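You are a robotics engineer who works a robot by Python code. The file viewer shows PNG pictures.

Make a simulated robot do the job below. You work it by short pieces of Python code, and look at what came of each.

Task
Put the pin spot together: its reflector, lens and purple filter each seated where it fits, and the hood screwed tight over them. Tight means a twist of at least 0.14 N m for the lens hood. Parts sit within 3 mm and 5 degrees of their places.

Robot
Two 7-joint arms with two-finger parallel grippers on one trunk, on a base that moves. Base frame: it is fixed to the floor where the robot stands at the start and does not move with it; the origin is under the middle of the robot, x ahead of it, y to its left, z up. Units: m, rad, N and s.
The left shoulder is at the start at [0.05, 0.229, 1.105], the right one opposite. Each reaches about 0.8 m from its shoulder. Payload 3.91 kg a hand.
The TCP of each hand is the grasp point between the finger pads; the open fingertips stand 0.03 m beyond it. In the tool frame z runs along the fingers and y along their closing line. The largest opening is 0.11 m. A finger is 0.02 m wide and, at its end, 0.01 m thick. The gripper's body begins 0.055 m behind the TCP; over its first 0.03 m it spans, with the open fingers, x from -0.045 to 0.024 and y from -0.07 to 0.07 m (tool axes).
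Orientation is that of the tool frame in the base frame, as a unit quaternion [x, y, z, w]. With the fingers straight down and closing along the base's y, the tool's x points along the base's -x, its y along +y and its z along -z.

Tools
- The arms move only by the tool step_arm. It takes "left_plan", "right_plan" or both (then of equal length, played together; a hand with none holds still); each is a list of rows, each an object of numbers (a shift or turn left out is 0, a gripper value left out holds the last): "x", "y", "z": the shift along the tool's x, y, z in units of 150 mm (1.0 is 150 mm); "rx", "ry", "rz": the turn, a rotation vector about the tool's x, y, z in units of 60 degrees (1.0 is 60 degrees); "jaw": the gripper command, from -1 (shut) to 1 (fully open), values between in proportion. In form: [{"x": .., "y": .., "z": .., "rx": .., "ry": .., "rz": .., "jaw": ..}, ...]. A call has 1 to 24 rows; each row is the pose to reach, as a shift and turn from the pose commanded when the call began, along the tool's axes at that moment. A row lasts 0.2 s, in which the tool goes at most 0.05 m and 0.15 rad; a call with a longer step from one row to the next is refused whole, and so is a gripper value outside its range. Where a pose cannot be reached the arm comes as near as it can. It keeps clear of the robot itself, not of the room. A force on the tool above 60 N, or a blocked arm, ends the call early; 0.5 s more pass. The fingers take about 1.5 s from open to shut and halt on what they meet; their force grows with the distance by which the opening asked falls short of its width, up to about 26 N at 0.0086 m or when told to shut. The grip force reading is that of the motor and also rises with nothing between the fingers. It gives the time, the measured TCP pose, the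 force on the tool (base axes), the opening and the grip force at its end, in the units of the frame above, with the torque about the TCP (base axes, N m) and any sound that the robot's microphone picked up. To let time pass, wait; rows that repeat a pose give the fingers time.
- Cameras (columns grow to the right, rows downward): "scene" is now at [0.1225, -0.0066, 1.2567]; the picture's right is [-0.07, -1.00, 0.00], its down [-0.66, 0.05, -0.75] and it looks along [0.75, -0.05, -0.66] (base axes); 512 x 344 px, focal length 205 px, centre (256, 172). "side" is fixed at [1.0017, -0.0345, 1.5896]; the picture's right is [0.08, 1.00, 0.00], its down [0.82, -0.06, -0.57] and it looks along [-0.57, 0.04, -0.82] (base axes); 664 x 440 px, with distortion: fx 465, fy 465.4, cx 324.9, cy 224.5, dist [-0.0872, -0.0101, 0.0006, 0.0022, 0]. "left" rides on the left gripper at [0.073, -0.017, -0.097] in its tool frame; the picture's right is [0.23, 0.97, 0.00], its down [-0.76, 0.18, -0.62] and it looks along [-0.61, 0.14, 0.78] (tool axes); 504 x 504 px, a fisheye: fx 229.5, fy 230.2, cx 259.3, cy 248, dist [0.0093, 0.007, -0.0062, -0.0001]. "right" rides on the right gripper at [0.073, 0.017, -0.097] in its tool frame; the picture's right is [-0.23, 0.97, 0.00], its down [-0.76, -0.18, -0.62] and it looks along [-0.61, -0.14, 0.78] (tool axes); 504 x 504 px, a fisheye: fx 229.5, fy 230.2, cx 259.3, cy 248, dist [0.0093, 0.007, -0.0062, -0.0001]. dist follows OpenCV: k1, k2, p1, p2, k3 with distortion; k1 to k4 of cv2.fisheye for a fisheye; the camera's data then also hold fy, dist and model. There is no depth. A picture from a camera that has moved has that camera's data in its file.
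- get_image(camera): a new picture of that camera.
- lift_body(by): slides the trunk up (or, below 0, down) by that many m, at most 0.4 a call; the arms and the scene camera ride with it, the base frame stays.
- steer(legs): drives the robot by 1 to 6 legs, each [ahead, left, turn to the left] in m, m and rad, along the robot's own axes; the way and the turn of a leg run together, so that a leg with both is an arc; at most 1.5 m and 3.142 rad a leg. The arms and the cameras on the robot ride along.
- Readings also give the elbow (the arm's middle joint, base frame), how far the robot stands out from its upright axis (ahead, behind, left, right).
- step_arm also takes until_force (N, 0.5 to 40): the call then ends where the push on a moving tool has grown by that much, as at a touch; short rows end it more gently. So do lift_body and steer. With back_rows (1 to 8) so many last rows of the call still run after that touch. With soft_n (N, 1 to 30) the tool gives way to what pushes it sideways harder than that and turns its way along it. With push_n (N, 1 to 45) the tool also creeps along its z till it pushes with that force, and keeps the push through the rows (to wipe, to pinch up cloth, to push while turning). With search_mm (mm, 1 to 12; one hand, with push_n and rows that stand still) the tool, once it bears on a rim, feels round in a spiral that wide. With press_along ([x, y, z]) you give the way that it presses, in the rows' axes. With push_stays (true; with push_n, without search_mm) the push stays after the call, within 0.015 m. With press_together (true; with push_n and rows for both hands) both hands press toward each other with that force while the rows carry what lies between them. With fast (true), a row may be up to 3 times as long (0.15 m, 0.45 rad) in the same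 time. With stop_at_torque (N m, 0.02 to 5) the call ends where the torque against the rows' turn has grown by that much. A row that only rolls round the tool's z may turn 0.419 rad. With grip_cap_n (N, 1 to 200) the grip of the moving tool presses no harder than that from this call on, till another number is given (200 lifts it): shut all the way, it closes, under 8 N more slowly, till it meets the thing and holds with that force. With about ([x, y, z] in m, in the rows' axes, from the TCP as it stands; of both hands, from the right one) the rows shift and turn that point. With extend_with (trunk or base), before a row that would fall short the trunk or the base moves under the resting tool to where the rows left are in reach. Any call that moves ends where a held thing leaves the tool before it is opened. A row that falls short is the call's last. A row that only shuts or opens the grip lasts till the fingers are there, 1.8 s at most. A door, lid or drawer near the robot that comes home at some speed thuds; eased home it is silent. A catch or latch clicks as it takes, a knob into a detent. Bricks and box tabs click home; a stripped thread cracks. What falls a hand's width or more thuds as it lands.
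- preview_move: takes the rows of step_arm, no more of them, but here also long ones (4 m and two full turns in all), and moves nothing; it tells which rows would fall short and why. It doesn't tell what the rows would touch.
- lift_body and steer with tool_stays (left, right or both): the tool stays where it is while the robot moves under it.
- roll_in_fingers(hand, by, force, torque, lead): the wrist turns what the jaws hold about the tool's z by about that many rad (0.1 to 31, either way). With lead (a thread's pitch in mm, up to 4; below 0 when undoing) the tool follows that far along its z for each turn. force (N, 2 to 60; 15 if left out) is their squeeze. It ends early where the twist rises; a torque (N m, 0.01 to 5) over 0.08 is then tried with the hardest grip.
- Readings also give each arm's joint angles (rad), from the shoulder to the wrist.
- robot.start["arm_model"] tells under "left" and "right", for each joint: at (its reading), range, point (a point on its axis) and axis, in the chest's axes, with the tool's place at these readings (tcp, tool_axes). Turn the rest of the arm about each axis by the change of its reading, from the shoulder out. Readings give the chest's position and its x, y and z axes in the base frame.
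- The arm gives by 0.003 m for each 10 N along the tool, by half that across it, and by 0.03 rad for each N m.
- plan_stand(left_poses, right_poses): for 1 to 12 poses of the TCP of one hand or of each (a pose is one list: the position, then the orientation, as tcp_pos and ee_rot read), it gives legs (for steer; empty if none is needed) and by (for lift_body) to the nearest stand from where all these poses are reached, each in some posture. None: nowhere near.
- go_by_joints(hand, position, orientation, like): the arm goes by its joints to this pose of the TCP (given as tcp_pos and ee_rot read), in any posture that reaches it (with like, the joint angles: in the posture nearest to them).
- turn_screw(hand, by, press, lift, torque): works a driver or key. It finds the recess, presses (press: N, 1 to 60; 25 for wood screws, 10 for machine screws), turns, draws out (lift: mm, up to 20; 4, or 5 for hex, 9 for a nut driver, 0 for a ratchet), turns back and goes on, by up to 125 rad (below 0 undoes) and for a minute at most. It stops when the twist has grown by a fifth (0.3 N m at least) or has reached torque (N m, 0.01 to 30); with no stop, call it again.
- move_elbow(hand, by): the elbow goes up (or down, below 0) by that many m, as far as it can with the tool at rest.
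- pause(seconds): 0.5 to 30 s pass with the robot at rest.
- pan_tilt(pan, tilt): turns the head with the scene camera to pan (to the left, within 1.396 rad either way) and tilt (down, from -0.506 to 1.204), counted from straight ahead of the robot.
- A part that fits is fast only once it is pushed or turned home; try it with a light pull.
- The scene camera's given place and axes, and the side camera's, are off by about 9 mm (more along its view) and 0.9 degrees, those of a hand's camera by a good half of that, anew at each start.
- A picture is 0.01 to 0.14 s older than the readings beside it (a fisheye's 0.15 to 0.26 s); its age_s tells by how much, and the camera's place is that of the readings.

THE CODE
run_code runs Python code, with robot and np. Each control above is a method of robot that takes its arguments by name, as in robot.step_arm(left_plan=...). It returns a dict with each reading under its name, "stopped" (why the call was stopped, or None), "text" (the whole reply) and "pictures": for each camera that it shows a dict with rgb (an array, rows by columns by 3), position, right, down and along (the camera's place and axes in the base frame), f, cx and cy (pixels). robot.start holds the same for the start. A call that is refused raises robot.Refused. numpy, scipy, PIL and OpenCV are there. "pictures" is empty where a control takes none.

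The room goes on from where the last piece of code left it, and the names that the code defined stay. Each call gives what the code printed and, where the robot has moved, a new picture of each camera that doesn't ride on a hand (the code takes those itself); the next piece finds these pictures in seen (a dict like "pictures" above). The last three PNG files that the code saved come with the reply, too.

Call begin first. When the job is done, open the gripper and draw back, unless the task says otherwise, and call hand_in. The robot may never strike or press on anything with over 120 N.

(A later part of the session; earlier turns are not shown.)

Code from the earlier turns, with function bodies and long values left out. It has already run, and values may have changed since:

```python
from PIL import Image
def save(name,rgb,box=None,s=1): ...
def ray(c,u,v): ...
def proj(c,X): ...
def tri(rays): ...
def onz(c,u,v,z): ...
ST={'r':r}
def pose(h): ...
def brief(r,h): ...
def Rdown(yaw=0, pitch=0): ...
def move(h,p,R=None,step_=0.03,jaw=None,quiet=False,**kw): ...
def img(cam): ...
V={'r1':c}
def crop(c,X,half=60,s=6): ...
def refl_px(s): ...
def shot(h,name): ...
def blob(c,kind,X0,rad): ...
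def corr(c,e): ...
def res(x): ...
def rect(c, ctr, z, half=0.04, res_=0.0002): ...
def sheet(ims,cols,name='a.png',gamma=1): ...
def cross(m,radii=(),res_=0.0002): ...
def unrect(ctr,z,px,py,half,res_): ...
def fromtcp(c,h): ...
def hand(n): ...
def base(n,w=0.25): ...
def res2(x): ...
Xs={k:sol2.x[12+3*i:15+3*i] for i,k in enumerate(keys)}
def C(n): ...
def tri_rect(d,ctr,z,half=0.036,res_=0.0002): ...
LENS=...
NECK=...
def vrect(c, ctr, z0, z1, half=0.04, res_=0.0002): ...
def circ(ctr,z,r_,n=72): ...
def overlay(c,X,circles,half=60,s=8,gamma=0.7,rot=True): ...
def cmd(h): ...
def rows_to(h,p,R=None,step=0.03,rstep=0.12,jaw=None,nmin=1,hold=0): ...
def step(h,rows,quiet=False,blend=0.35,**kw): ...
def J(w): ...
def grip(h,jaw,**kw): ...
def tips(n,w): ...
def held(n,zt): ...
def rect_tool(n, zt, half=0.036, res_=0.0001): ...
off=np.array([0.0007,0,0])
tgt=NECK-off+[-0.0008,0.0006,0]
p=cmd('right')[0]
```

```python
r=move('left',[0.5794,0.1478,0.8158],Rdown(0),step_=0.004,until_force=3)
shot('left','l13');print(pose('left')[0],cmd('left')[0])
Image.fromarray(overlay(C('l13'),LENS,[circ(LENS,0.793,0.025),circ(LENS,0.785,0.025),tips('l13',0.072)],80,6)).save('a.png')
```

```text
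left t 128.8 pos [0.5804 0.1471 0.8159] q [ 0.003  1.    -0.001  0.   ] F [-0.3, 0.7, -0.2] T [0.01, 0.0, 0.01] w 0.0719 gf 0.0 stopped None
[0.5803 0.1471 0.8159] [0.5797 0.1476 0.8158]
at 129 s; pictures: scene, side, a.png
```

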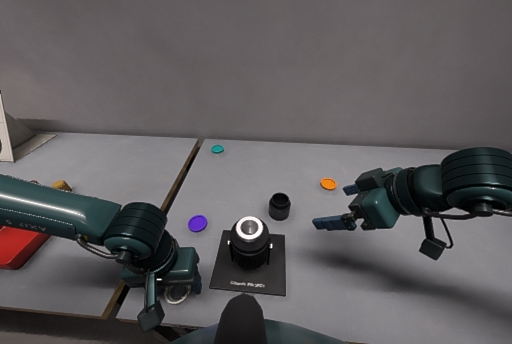

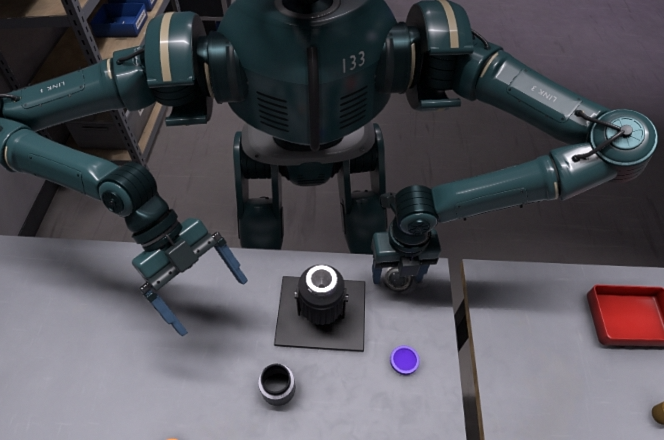

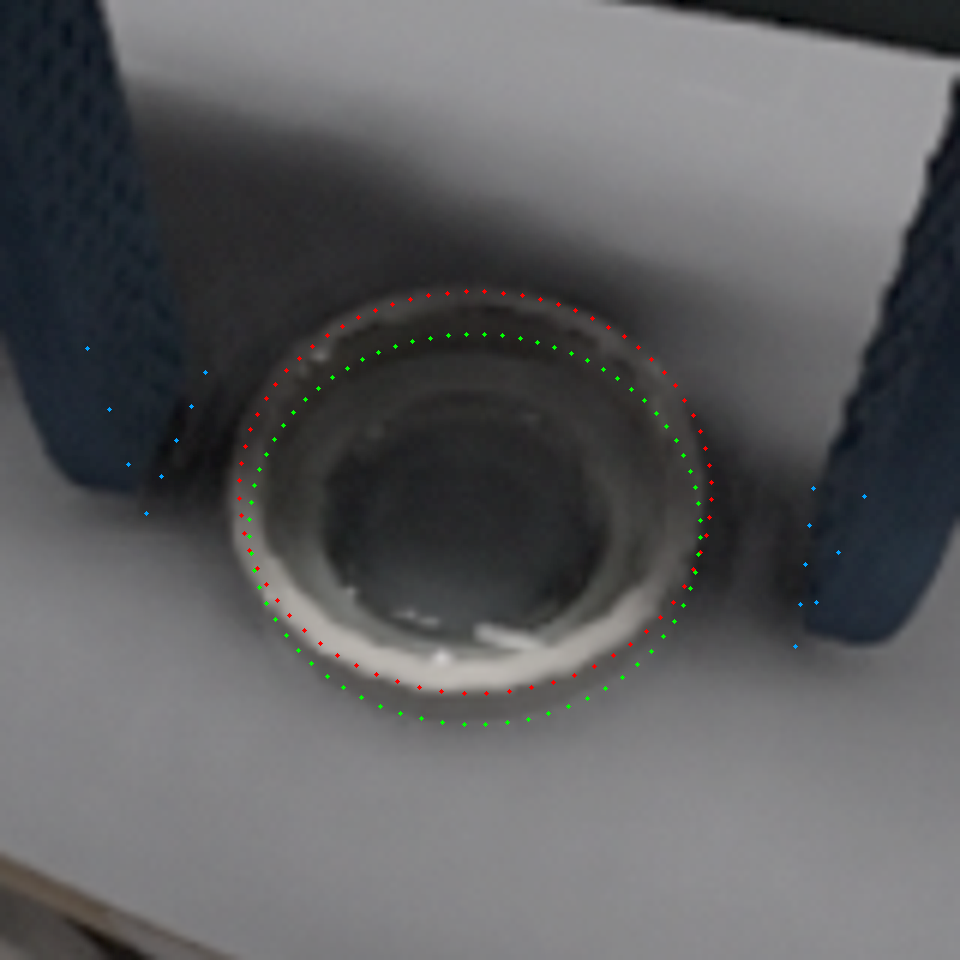

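```python
r=move('left',cmd('left')[0]+[-0.0005,0.001,0],None)
r=grip('left',-1,grip_cap_n=10)
shot('left','l14');print(pose('left')[0])
p=cmd('left')[0]
r=move('left',[p[0],p[1],0.84],Rdown(0),step_=0.006)
r=move('left',[p[0],p[1],0.98],Rdown(0),step_=0.025)
shot('left','l15')
r=move('left',[NECK[0],NECK[1],0.98],Rdown(0),step_=0.025)
r=move('left',[NECK[0],NECK[1],0.965],Rdown(0),step_=0.005)
shot('left','l16');shot('right','r23');print(pose('left')[0],cmd('left')[0])
sheet([cross(rect_tool(n,0.0229),(0.022,0.025),0.0001) for n in ['l14','l16']],2,'a.png',0.7)
sheet([cross(rect(C('l16'),NECK,0.9147,0.036,0.0001),(0.017,0.025),0.0001)],1,'b.png',0.7)
Image.fromarray(overlay(C('r23'),NECK+[0,0,0.02],[circ(NECK,0.9147,0.025),circ(held('l16',0.0229),held('l16',0.0229)[2],0.025)],50,10)).save('c.png')
```

```text
left t 129.9 pos [0.579  0.1487 0.8168] q [ 0.004  1.    -0.001  0.   ] F [-0.4, 0.2, 0.1] T [-0.04, 0.01, 0.0] w 0.0719 gf 0.0 stopped None
left t 131.9 pos [0.5795 0.1488 0.8168] q [-0.001  1.    -0.001 -0.001] F [0.6, 0.4, 0.9] T [-0.01, -0.03, -0.01] w 0.0498 gf 9.2 stopped None
[0.5795 0.1488 0.8168]
left t 133.8 pos [0.5794 0.149  0.8406] q [-0.001  1.    -0.001 -0.001] F [0.1, 0.4, 0.2] T [0.02, -0.03, 0.03] w 0.0498 gf 9.2 stopped None
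left t 135.4 pos [0.5792 0.1505 0.982 ] q [-0.001  1.    -0.001 -0.001] F [-0.4, 0.5, 0.6] T [0.03, 0.0, 0.04] w 0.0498 gf 9.8 stopped None
left t 137.7 pos [ 0.6394 -0.0059  0.9788] q [-0.001  1.    -0.001 -0.001] F [-0.2, -0.3, 0.2] T [0.03, -0.01, 0.04] w 0.0498 gf 9.2 stopped None
left t 138.6 pos [ 0.6377 -0.0057  0.9631] q [-0.001  1.    -0.001 -0.001] F [0.1, -0.2, 0.2] T [-0.01, -0.01, -0.02] w 0.0498 gf 9.3 stopped None
[ 0.6375 -0.0057  0.9636] [ 0.6381 -0.0049  0.9643]
at 140 s; pictures: scene, side, a.png, b.png, c.png
```

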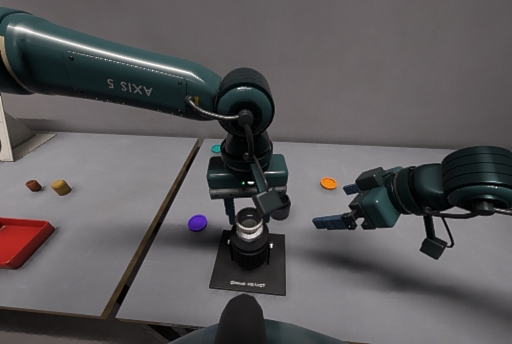

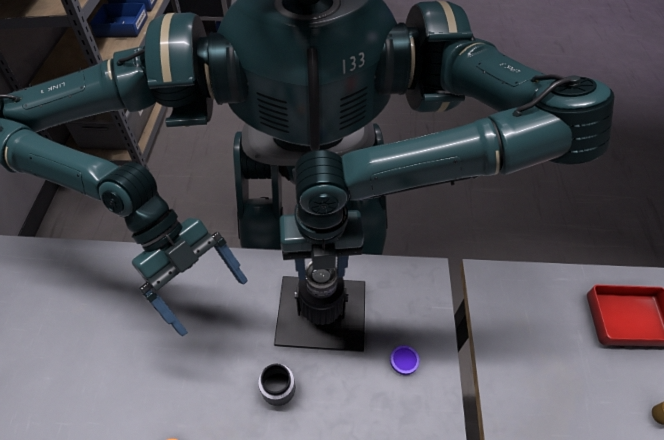

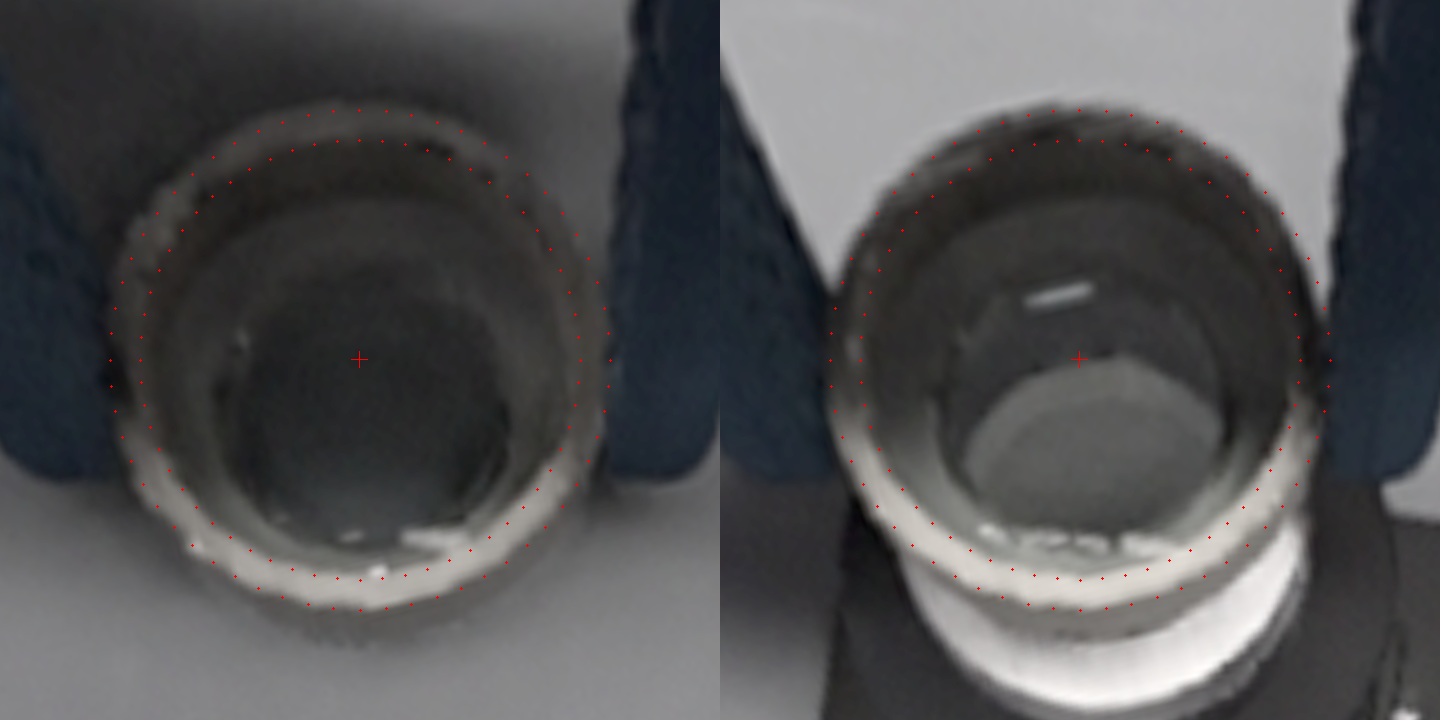

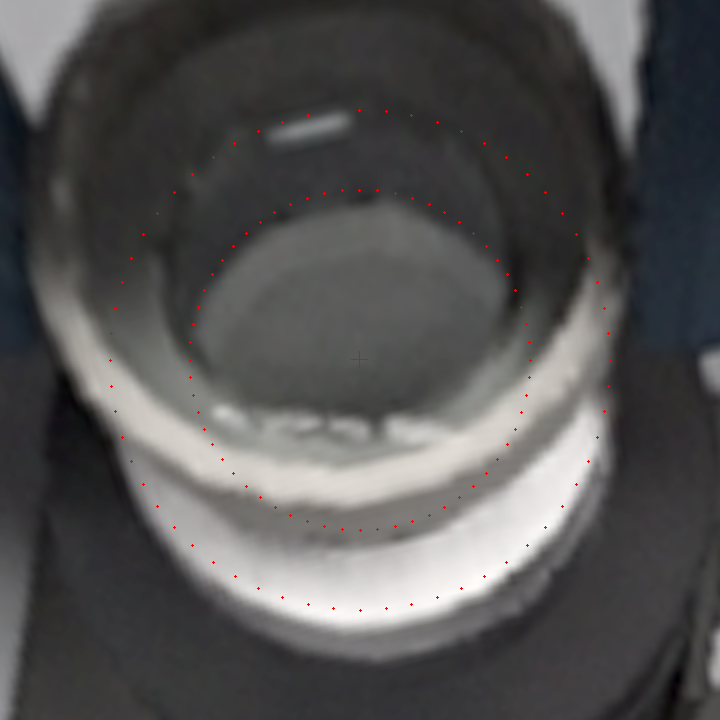

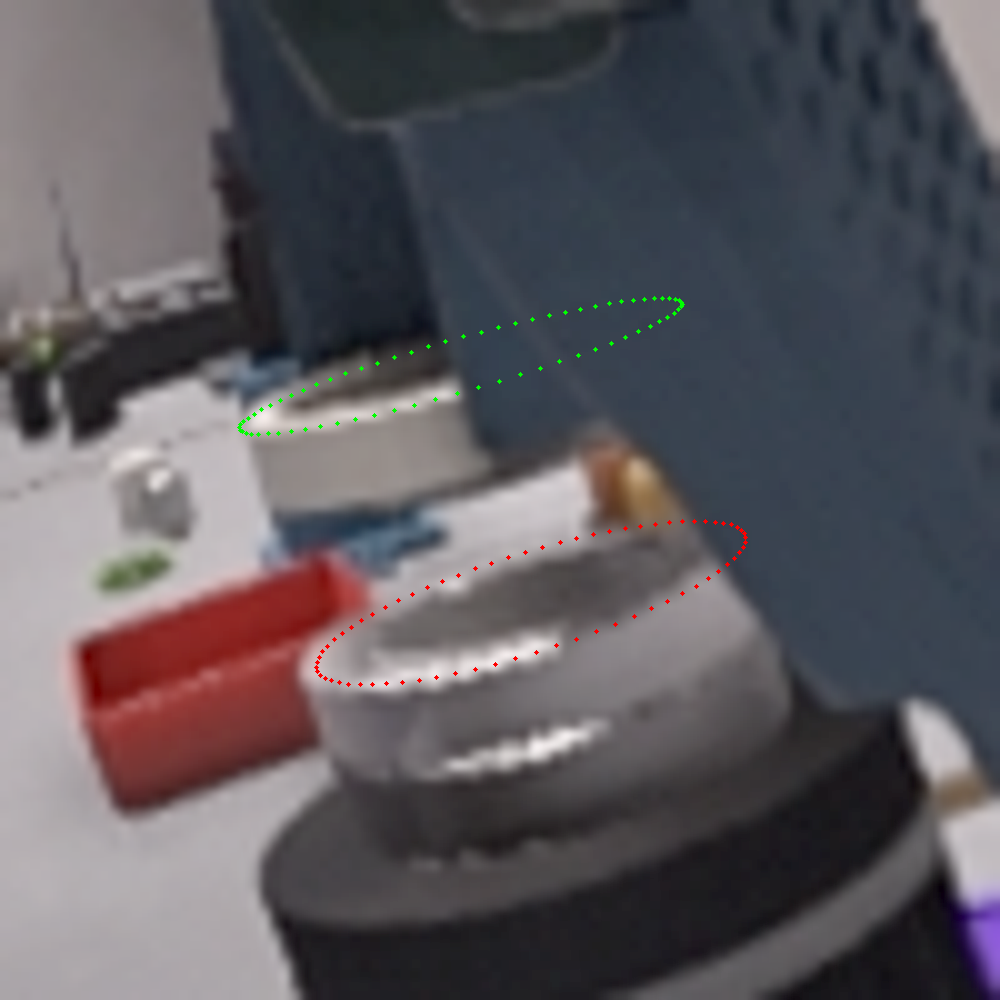

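```python
r=grip('right',-0.9,grip_cap_n=200)
p=cmd('left')[0]+[-0.0017,0.0012,0]
r=move('left',[p[0],p[1],0.955],Rdown(0),step_=0.003)
shot('left','l17');shot('right','r24');print(pose('left')[0],cmd('left')[0])
def hcirc(n,zt,r_,o=(0,0)):
    p,R=V[n]['tcp'];a=np.linspace(0,2*np.pi,72,endpoint=False)
    return p+R.apply(np.stack([o[0]+r_*np.cos(a),o[1]+r_*np.sin(a),np.full(72,zt)],1))
SEAT=NECK+[-0.0015,0.0003,0]
sheet([cross(rect(C('l17'),SEAT,0.9147,0.036,0.0001),(0.017,0.025),0.0001)],1,'b.png',0.7)
Image.fromarray(overlay(C('r24'),NECK+[0,0,0.015],[circ(SEAT,0.9147,0.025),hcirc('l17',0.0235,0.025)],40,13)).save('c.png')
```

```text
right t 141.4 pos [ 0.661  -0.1887  0.9395] q [-0.335  0.879  0.122  0.318] F [0.6, 0.6, 0.5] T [0.02, 0.0, 0.01] w 0.0056 gf 0.1 stopped None
left t 142.6 pos [ 0.6352 -0.0044  0.9555] q [-0.001  1.    -0.001 -0.001] F [-0.1, -0.3, -0.4] T [-0.02, 0.03, -0.02] w 0.0498 gf 9.7 stopped None
[ 0.6353 -0.0046  0.9557] [ 0.636  -0.004   0.9552]
at 144 s; pictures: scene, side, b.png, c.png
```

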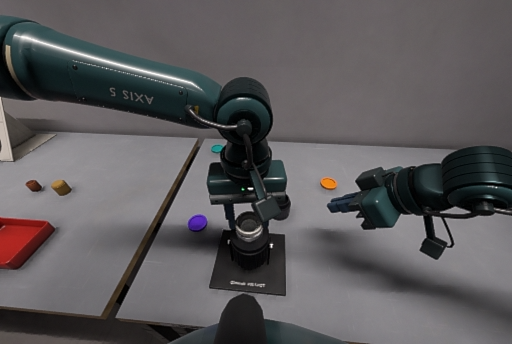

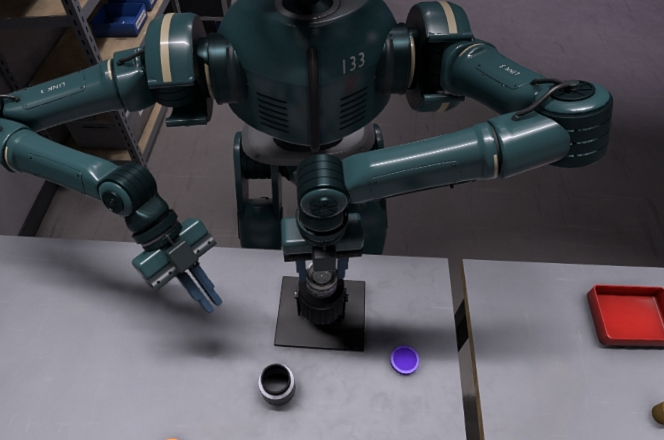

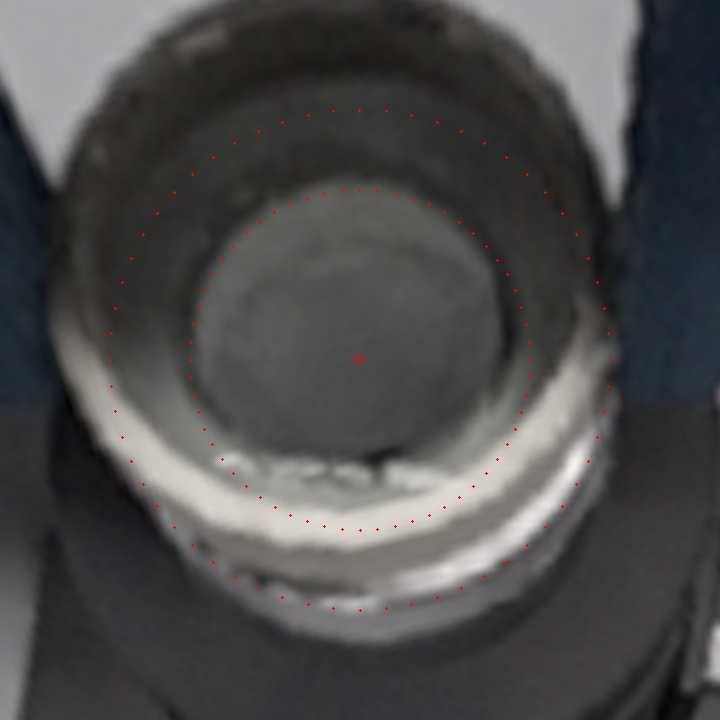

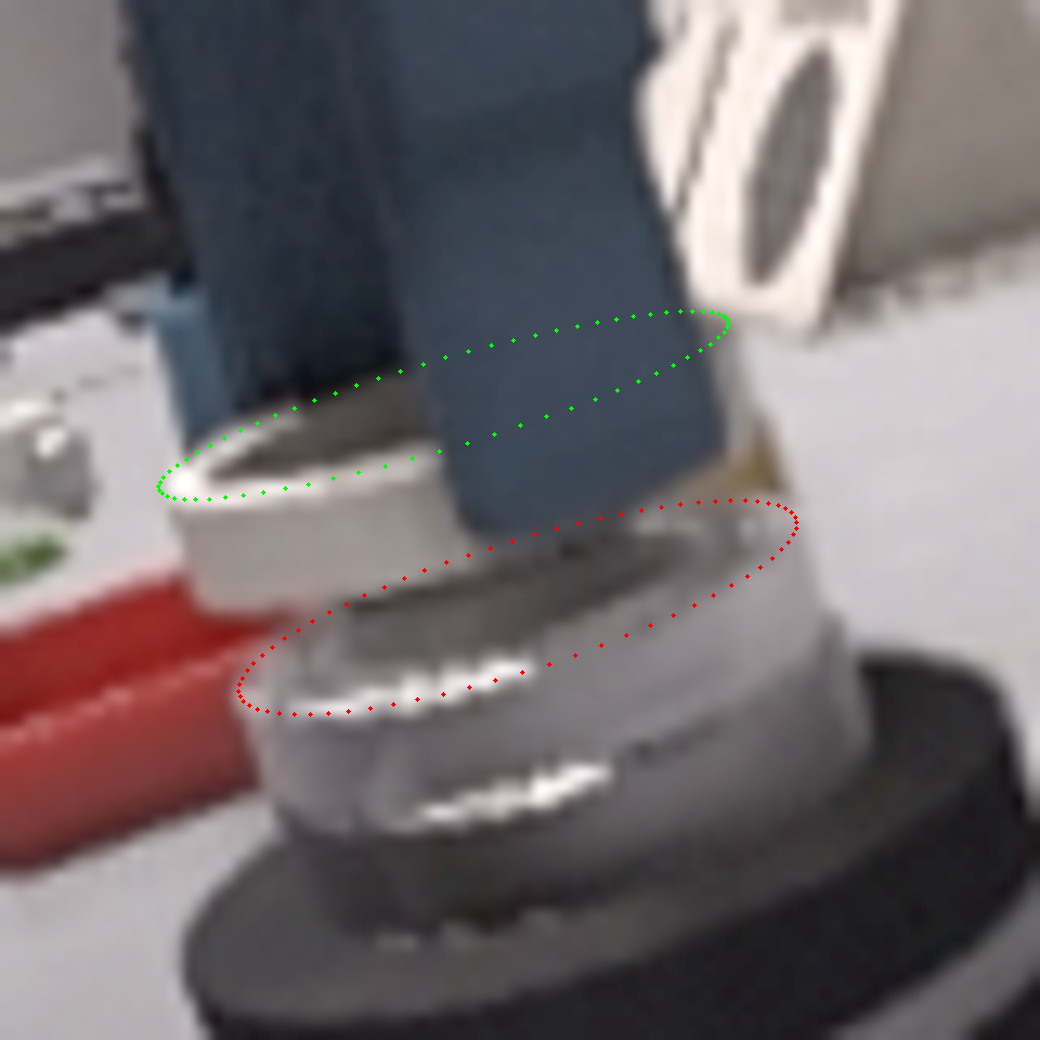

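```python
p=cmd('left')[0]+[0.0012,0,0]
r=move('left',[p[0],p[1],0.954],Rdown(0),step_=0.003)
r=move('left',[p[0],p[1],0.942],Rdown(0),step_=0.0008,until_force=2.5)
shot('left','l18');shot('right','r25');print(pose('left')[0],ST['r']['left_mean force'])
sheet([cross(rect_tool('l18',0.0229),(0.022,0.025),0.0001)],1,'b.png',0.7)
Image.fromarray(overlay(C('r25'),NECK+[0,0,0.015],[circ(SEAT,0.9147,0.025),hcirc('l18',0.0235,0.025)],40,13)).save('c.png')
```

```text
left t 144.3 pos [ 0.6366 -0.0037  0.9531] q [0.002 1.    0.001 0.004] F [-0.5, 0.9, -0.9] T [0.0, 0.0, 0.05] w 0.0498 gf 9.4 stopped None
left t 146.9 pos [ 0.6376 -0.0032  0.9466] q [0.001 1.    0.001 0.003] F [0.0, -0.4, 0.4] T [-0.04, 0.01, 0.02] w 0.0498 gf 9.2 stopped stopped in row 11 (left hand): the force on the tool changed by as much as was asked; the commanded pose now lies on the row's line, as far along as the tool got
[ 0.6376 -0.0032  0.9466] [0.26, -0.33, -0.21]
at 148 s; pictures: scene, side, b.png, c.png
```

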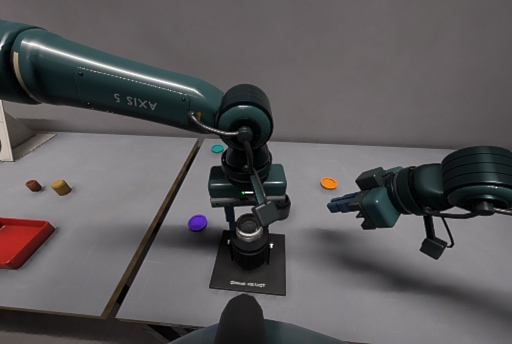

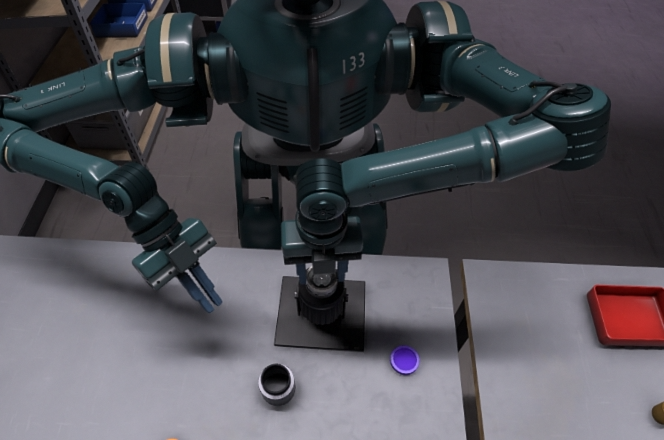

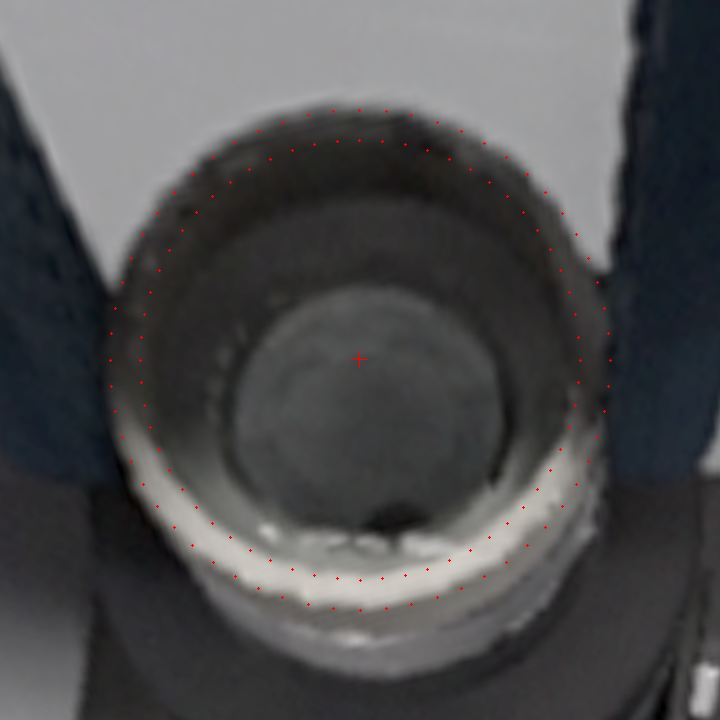

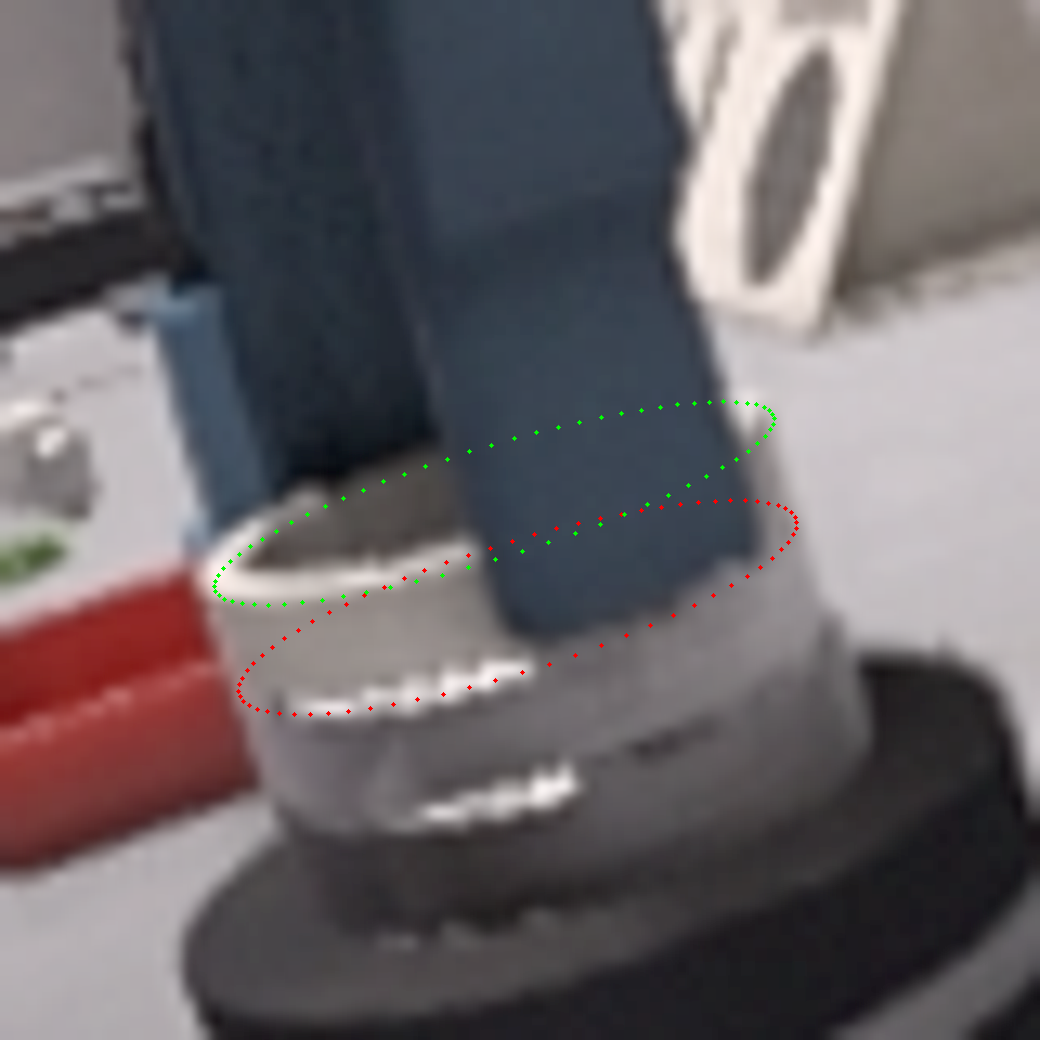

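```python
r=move('left',cmd('left')[0]+[0.0006,-0.0004,0],None)
r=step('left',[{'jaw':J(0.054)},{'jaw':J(0.058)},{'jaw':J(0.064)},{'jaw':J(0.072)},{'jaw':J(0.072)}])
p=cmd('left')[0]
r=move('left',[p[0],p[1],0.985],Rdown(0),step_=0.008)
shot('left','l19');shot('right','r26')
FIL=np.array([0.7420,0.1326,0.7925])
r=move('left',[FIL[0],FIL[1],0.985],Rdown(0))
r=move('left',[FIL[0],FIL[1],0.85],Rdown(0),step_=0.02)
shot('left','l20')
sheet([cross(rect(C('l19'),NECK,0.9228,0.036,0.0001),(0.022,0.025),0.0001),cross(rect(C('l20'),FIL,FIL[2],0.036,0.0001),(0.02,0.025),0.0001)],2,'a.png',0.7)
Image.fromarray(overlay(C('r26'),NECK+[0,0,0.01],[circ(NECK,0.9228,0.025)],40,13)).save('c.png')
```

```text
left t 148.3 pos [ 0.6375 -0.0035  0.9474] q [0.001 1.    0.002 0.003] F [-0.3, 0.4, 0.4] T [0.01, 0.01, 0.02] w 0.0498 gf 9.6 stopped None
left t 150.3 pos [ 0.6375 -0.0035  0.9473] q [0.001 1.    0.002 0.003] F [-0.3, 0.1, 0.1] T [0.0, 0.01, 0.0] w 0.0717 gf 0.1 stopped None
left t 151.7 pos [ 0.6388 -0.005   0.9855] q [0.001 1.    0.001 0.   ] F [-0.5, -0.3, 0.2] T [0.01, -0.01, -0.03] w 0.0717 gf 0.1 stopped None
left t 154.4 pos [0.7415 0.1319 0.9858] q [ 0.001  1.     0.001 -0.001] F [-0.6, -0.7, 0.3] T [0.01, 0.0, 0.0] w 0.0717 gf 0.1 stopped None
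left t 156.4 pos [0.7413 0.1325 0.8518] q [0.    1.    0.002 0.   ] F [0.3, -0.1, -0.2] T [0.03, -0.01, -0.03] w 0.0717 gf 0.1 stopped None
at 157 s; pictures: scene, side, a.png, c.png
```

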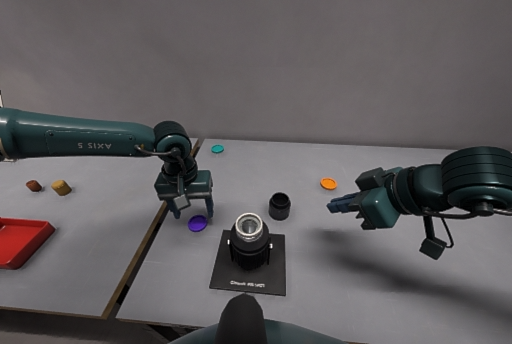

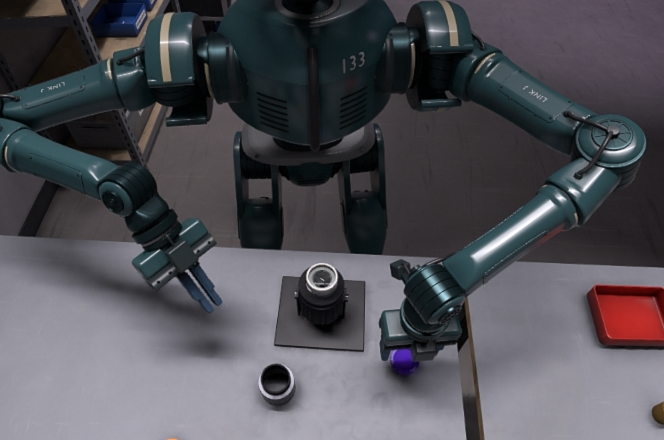

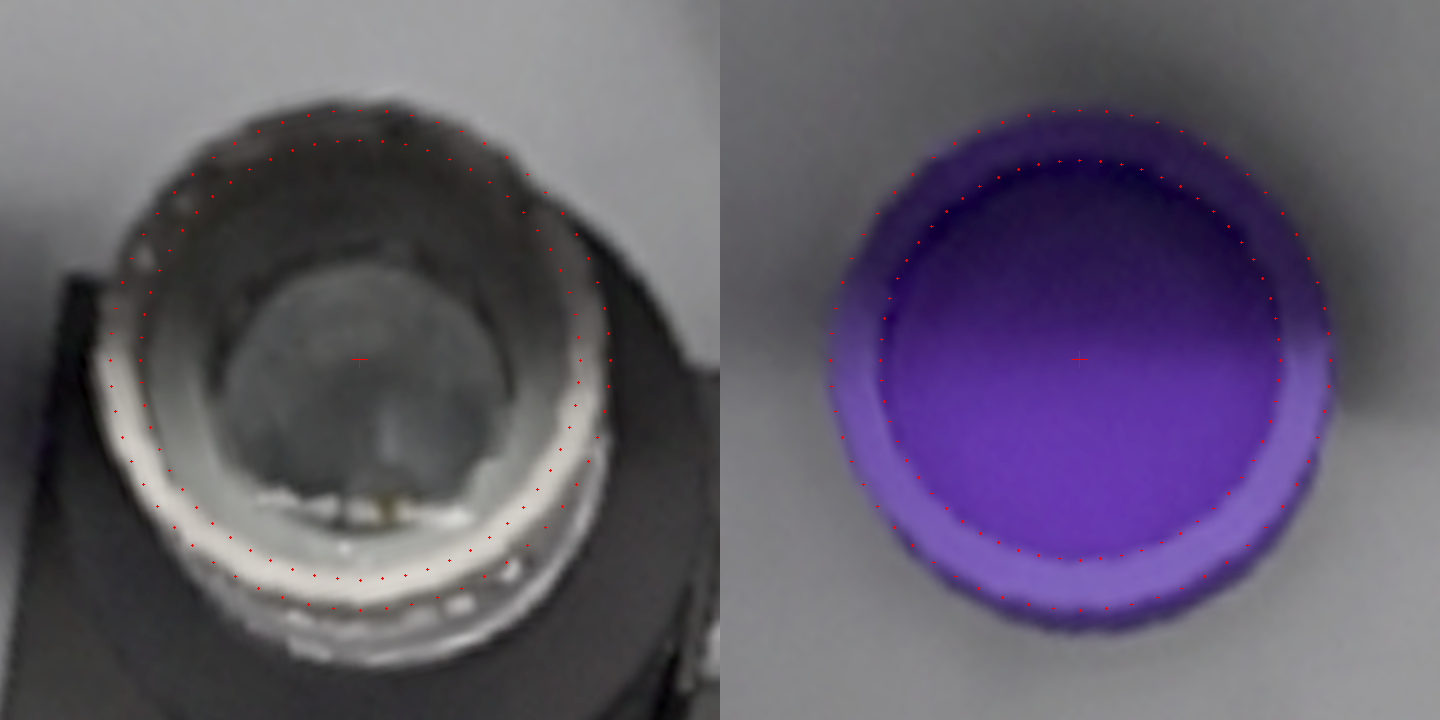

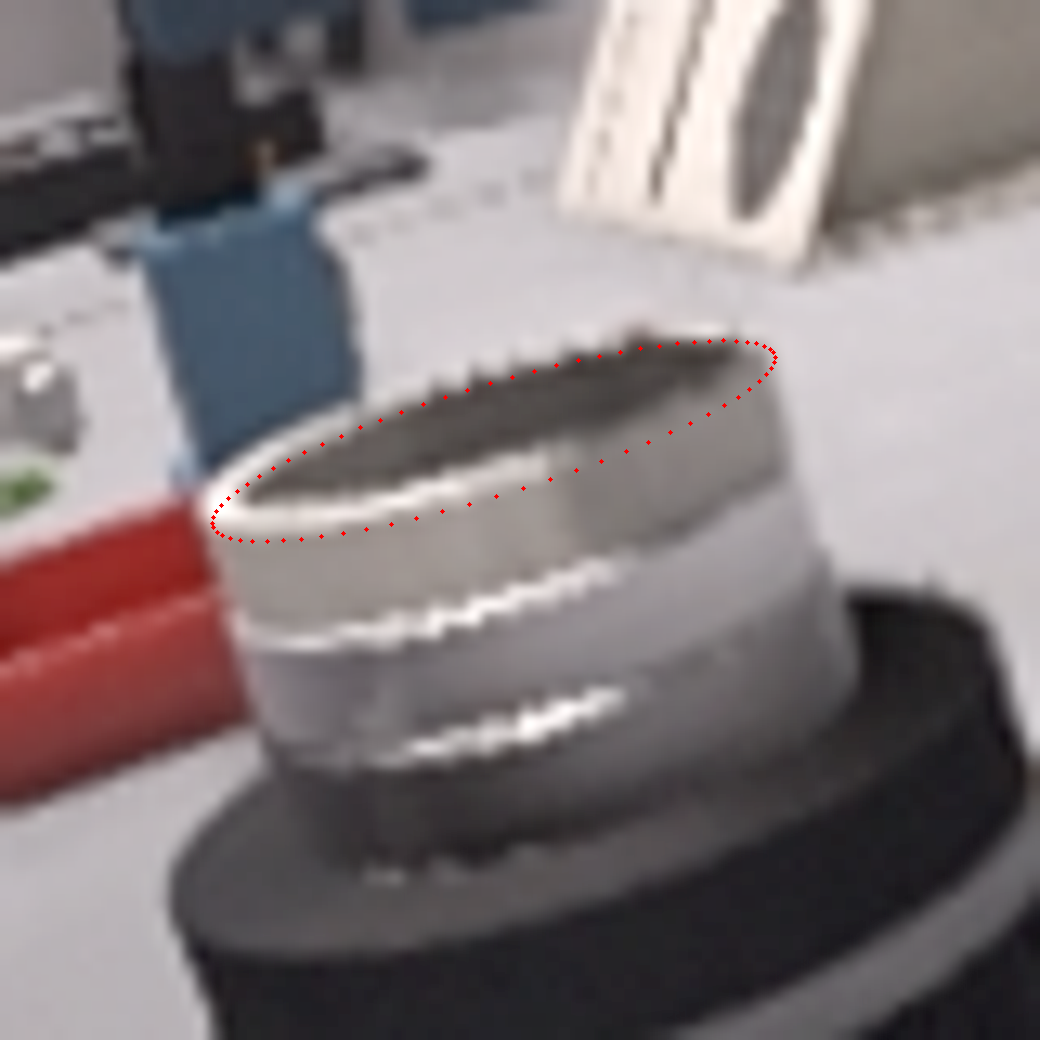

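```python
r=move('left',[FIL[0],FIL[1],0.8158],Rdown(0),step_=0.004,until_force=3)
shot('left','l21');print(pose('left')[0],cmd('left')[0])
b=blob(V['l21'],'purple',FIL,70);print(b,proj(C('l21'),FIL-[0,0,0.003]))
assert np.linalg.norm(b[0]-proj(C('l21'),FIL-[0,0,0.003])[0])<6
r=grip('left',-1,grip_cap_n=10)
shot('left','l22');print(pose('left')[0])
p=cmd('left')[0]
r=move('left',[p[0],p[1],0.84],Rdown(0),step_=0.006)
r=move('left',[p[0],p[1],0.99],Rdown(0),step_=0.025)
r=move('left',[NECK[0],NECK[1],0.99],Rdown(0),step_=0.025)
r=move('left',[NECK[0]-0.0005,NECK[1]+0.0003,0.974],Rdown(0),step_=0.005)
shot('left','l23');shot('right','r27');print(pose('left')[0],cmd('left')[0])
sheet([cross(rect_tool(n,0.0235),(0.02,0.025),0.0001) for n in ['l22','l23']],2,'a.png',0.7)
sheet([cross(rect(C('l23'),NECK,0.9235,0.036,0.0001),(0.022,0.025),0.0001)],1,'b.png',0.7)
Image.fromarray(overlay(C('r27'),NECK+[0,0,0.025],[circ(NECK,0.9235,0.025),hcirc('l23',0.0235,0.025)],40,13)).save('c.png')
```

```text
left t 159.0 pos [0.7424 0.133  0.8148] q [0.001 1.    0.002 0.   ] F [-0.3, -0.2, 0.1] T [-0.02, 0.0, -0.02] w 0.0717 gf 0.1 stopped None
[0.7425 0.133  0.815 ] [0.7421 0.1327 0.8155]
(array([254.8432, 220.5985]), np.int32(4523)) [[254.5393 222.6212]]
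left t 161.3 pos [0.7425 0.133  0.8146] q [0.001 1.    0.002 0.   ] F [-0.7, 0.3, -0.2] T [-0.01, -0.02, -0.02] w 0.0498 gf 9.4 stopped None
[0.7425 0.133  0.8146]
left t 163.2 pos [0.742  0.133  0.8392] q [0.001 1.    0.002 0.   ] F [-0.3, 0.1, 0.4] T [-0.03, 0.0, -0.04] w 0.0498 gf 10.2 stopped None
left t 165.1 pos [0.7431 0.1335 0.9877] q [ 0.     1.    -0.002  0.001] F [0.1, 0.1, -0.5] T [-0.03, 0.0, 0.0] w 0.0498 gf 9.9 stopped None
left t 167.0 pos [ 0.6379 -0.003   0.9911] q [ 0.     1.    -0.002  0.   ] F [-0.5, -1.1, 0.1] T [-0.02, 0.04, -0.02] w 0.0498 gf 9.5 stopped None
left t 168.1 pos [ 0.6372 -0.0042  0.9755] q [ 0.     1.    -0.002  0.   ] F [-0.2, -0.7, -0.5] T [-0.01, 0.03, 0.0] w 0.0498 gf 10.1 stopped None
[ 0.6372 -0.0042  0.9758] [ 0.6376 -0.0042  0.9745]
at 169 s; pictures: scene, side, a.png, b.png, c.png
```

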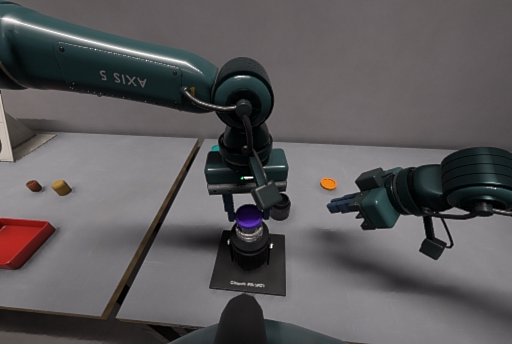

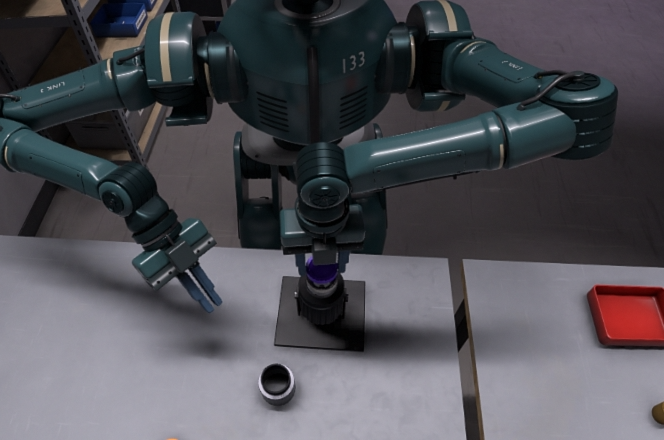

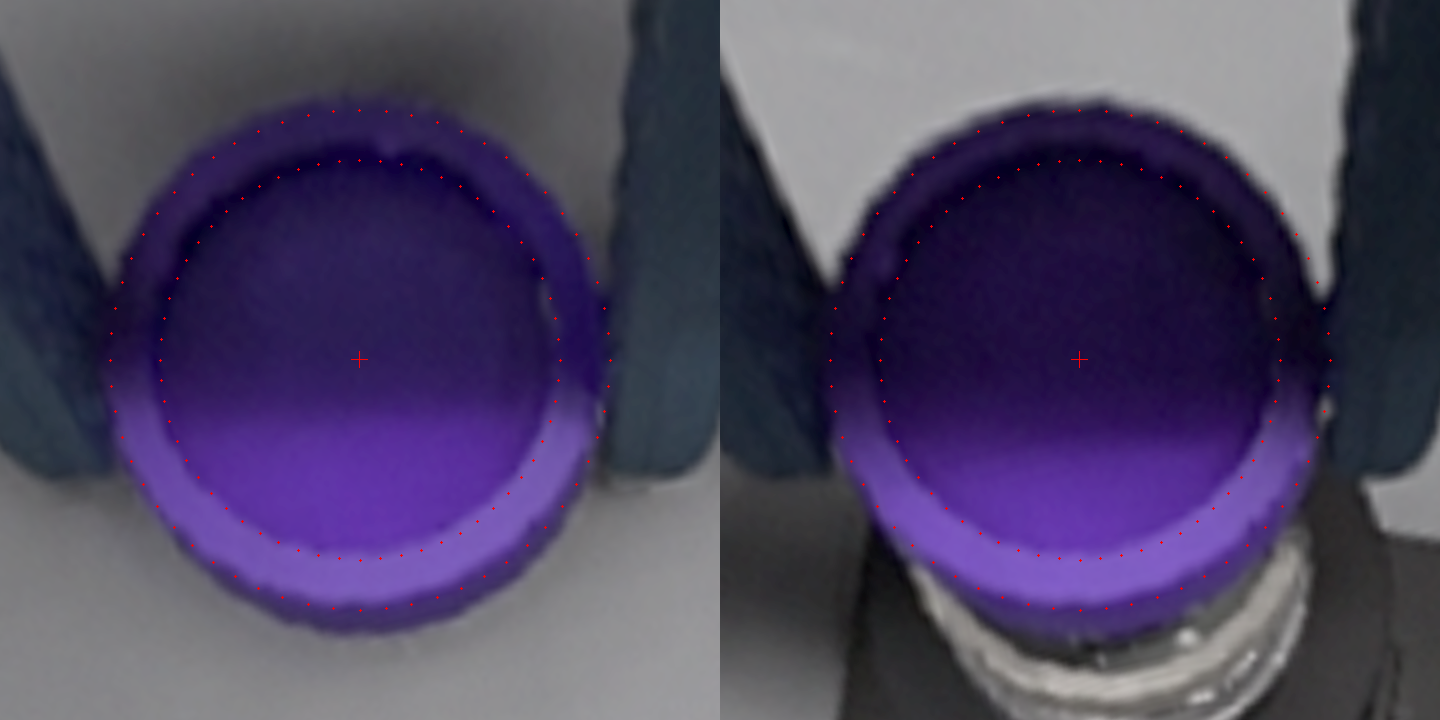

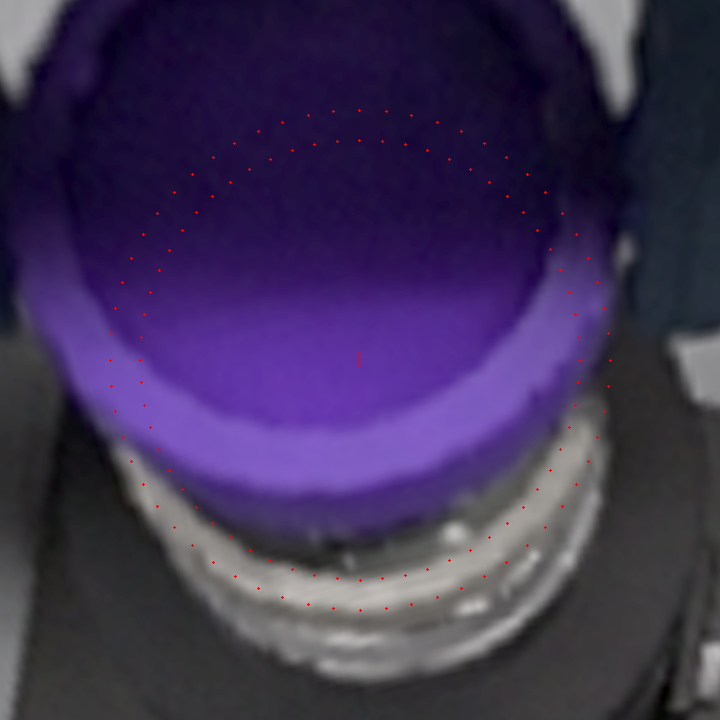

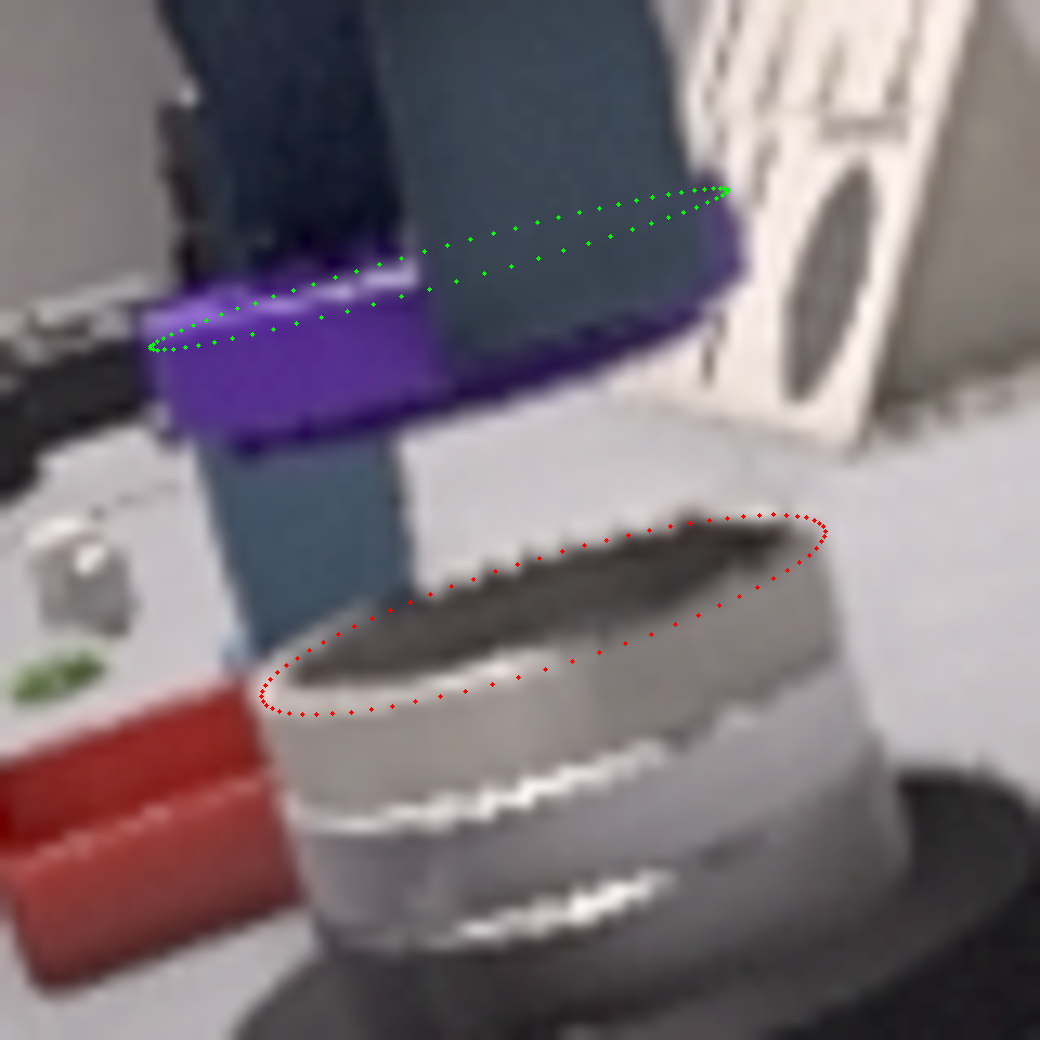

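```python
p=cmd('left')[0]+[0.0005,-0.0003,0]
r=move('left',[p[0],p[1],0.962],Rdown(0),step_=0.003)
shot('left','l24');shot('right','r28');print(pose('left')[0],cmd('left')[0])
o1=overlay(C('r28'),NECK+[0,0,0.02],[circ(NECK,0.9235,0.025),hcirc('l24',0.022,0.025)],36,10)
o2=cross(rect(C('l24'),NECK,0.9235,0.036,0.0001),(0.022,0.025),0.0001)
sheet([o1,o2],2,'a.png')
```

```text
left t 170.6 pos [ 0.6394 -0.0031  0.9617] q [ 0.     1.    -0.002  0.   ] F [-0.1, 0.4, -0.6] T [0.02, 0.02, -0.02] w 0.0498 gf 9.6 stopped None
[ 0.6395 -0.0031  0.962 ] [ 0.6386 -0.004   0.9619]
at 172 s; pictures: scene, side, a.png
```

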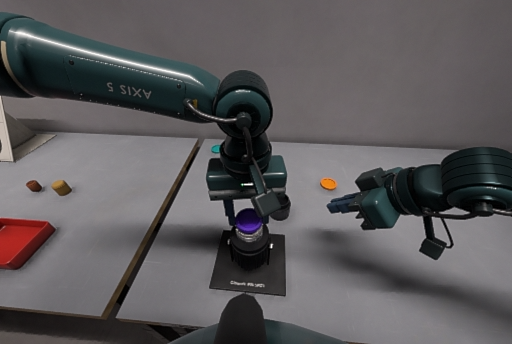

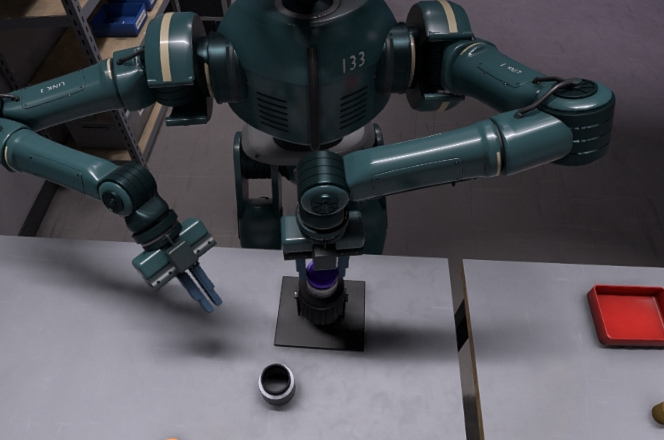

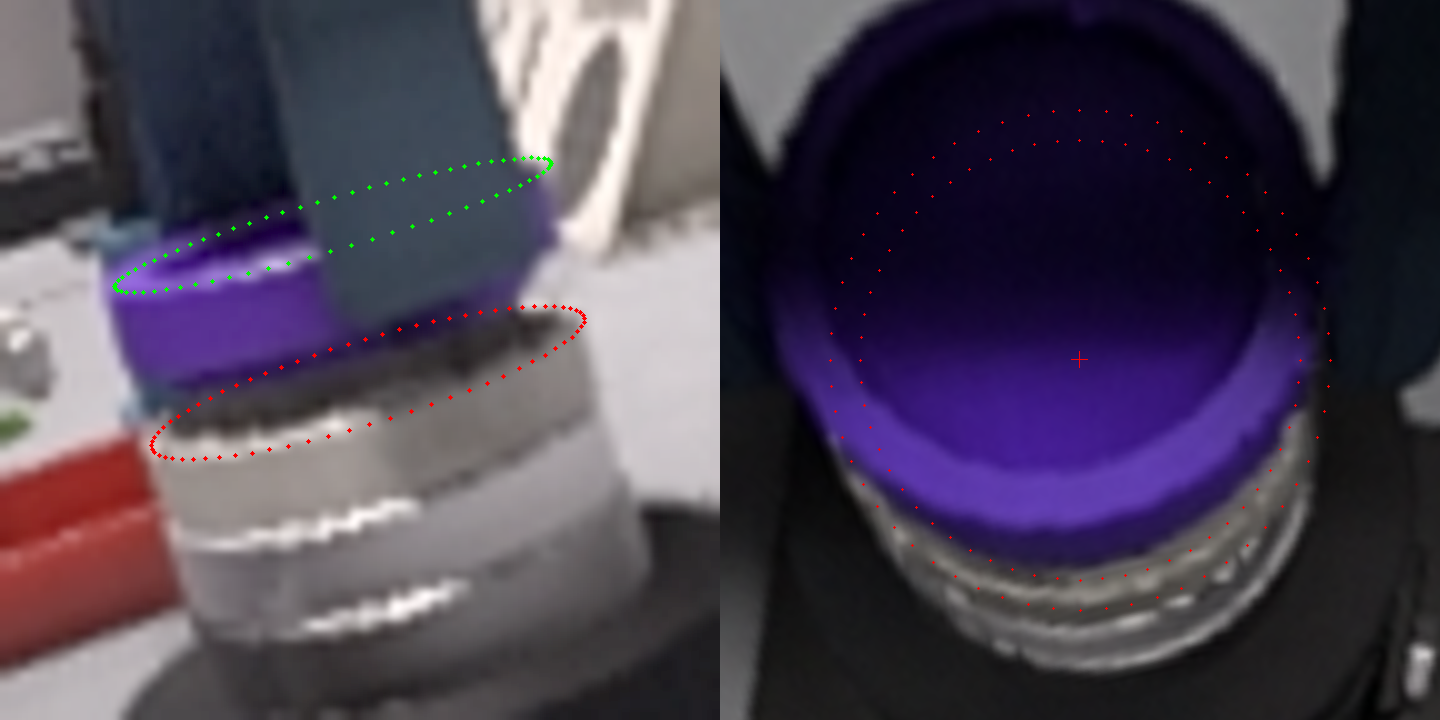

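```python
r=move('left',[p[0]+0.0003,p[1]+0.0003,0.950],Rdown(0),step_=0.0008,until_force=2.5)
shot('left','l25');shot('right','r29');print(pose('left')[0],ST['r']['left_mean force'])
o1=overlay(C('r29'),NECK+[0,0,0.02],[circ(NECK,0.9235,0.025),hcirc('l25',0.022,0.025)],36,10)
o2=cross(rect_tool('l25',0.0235),(0.02,0.025),0.0001)
sheet([o1,o2],2,'a.png')
```

```text
left t 174.6 pos [ 0.6372 -0.0046  0.9555] q [0.    1.    0.001 0.001] F [-0.1, 0.3, 0.3] T [0.01, 0.03, -0.02] w 0.0498 gf 10.1 stopped stopped in row 12 (left hand): the force on the tool changed by as much as was asked; the commanded pose now lies on the row's line, as far along as the tool got
[ 0.6372 -0.0046  0.9555] [-0.08, 0.07, -0.03]
at 176 s; pictures: scene, side, a.png
```

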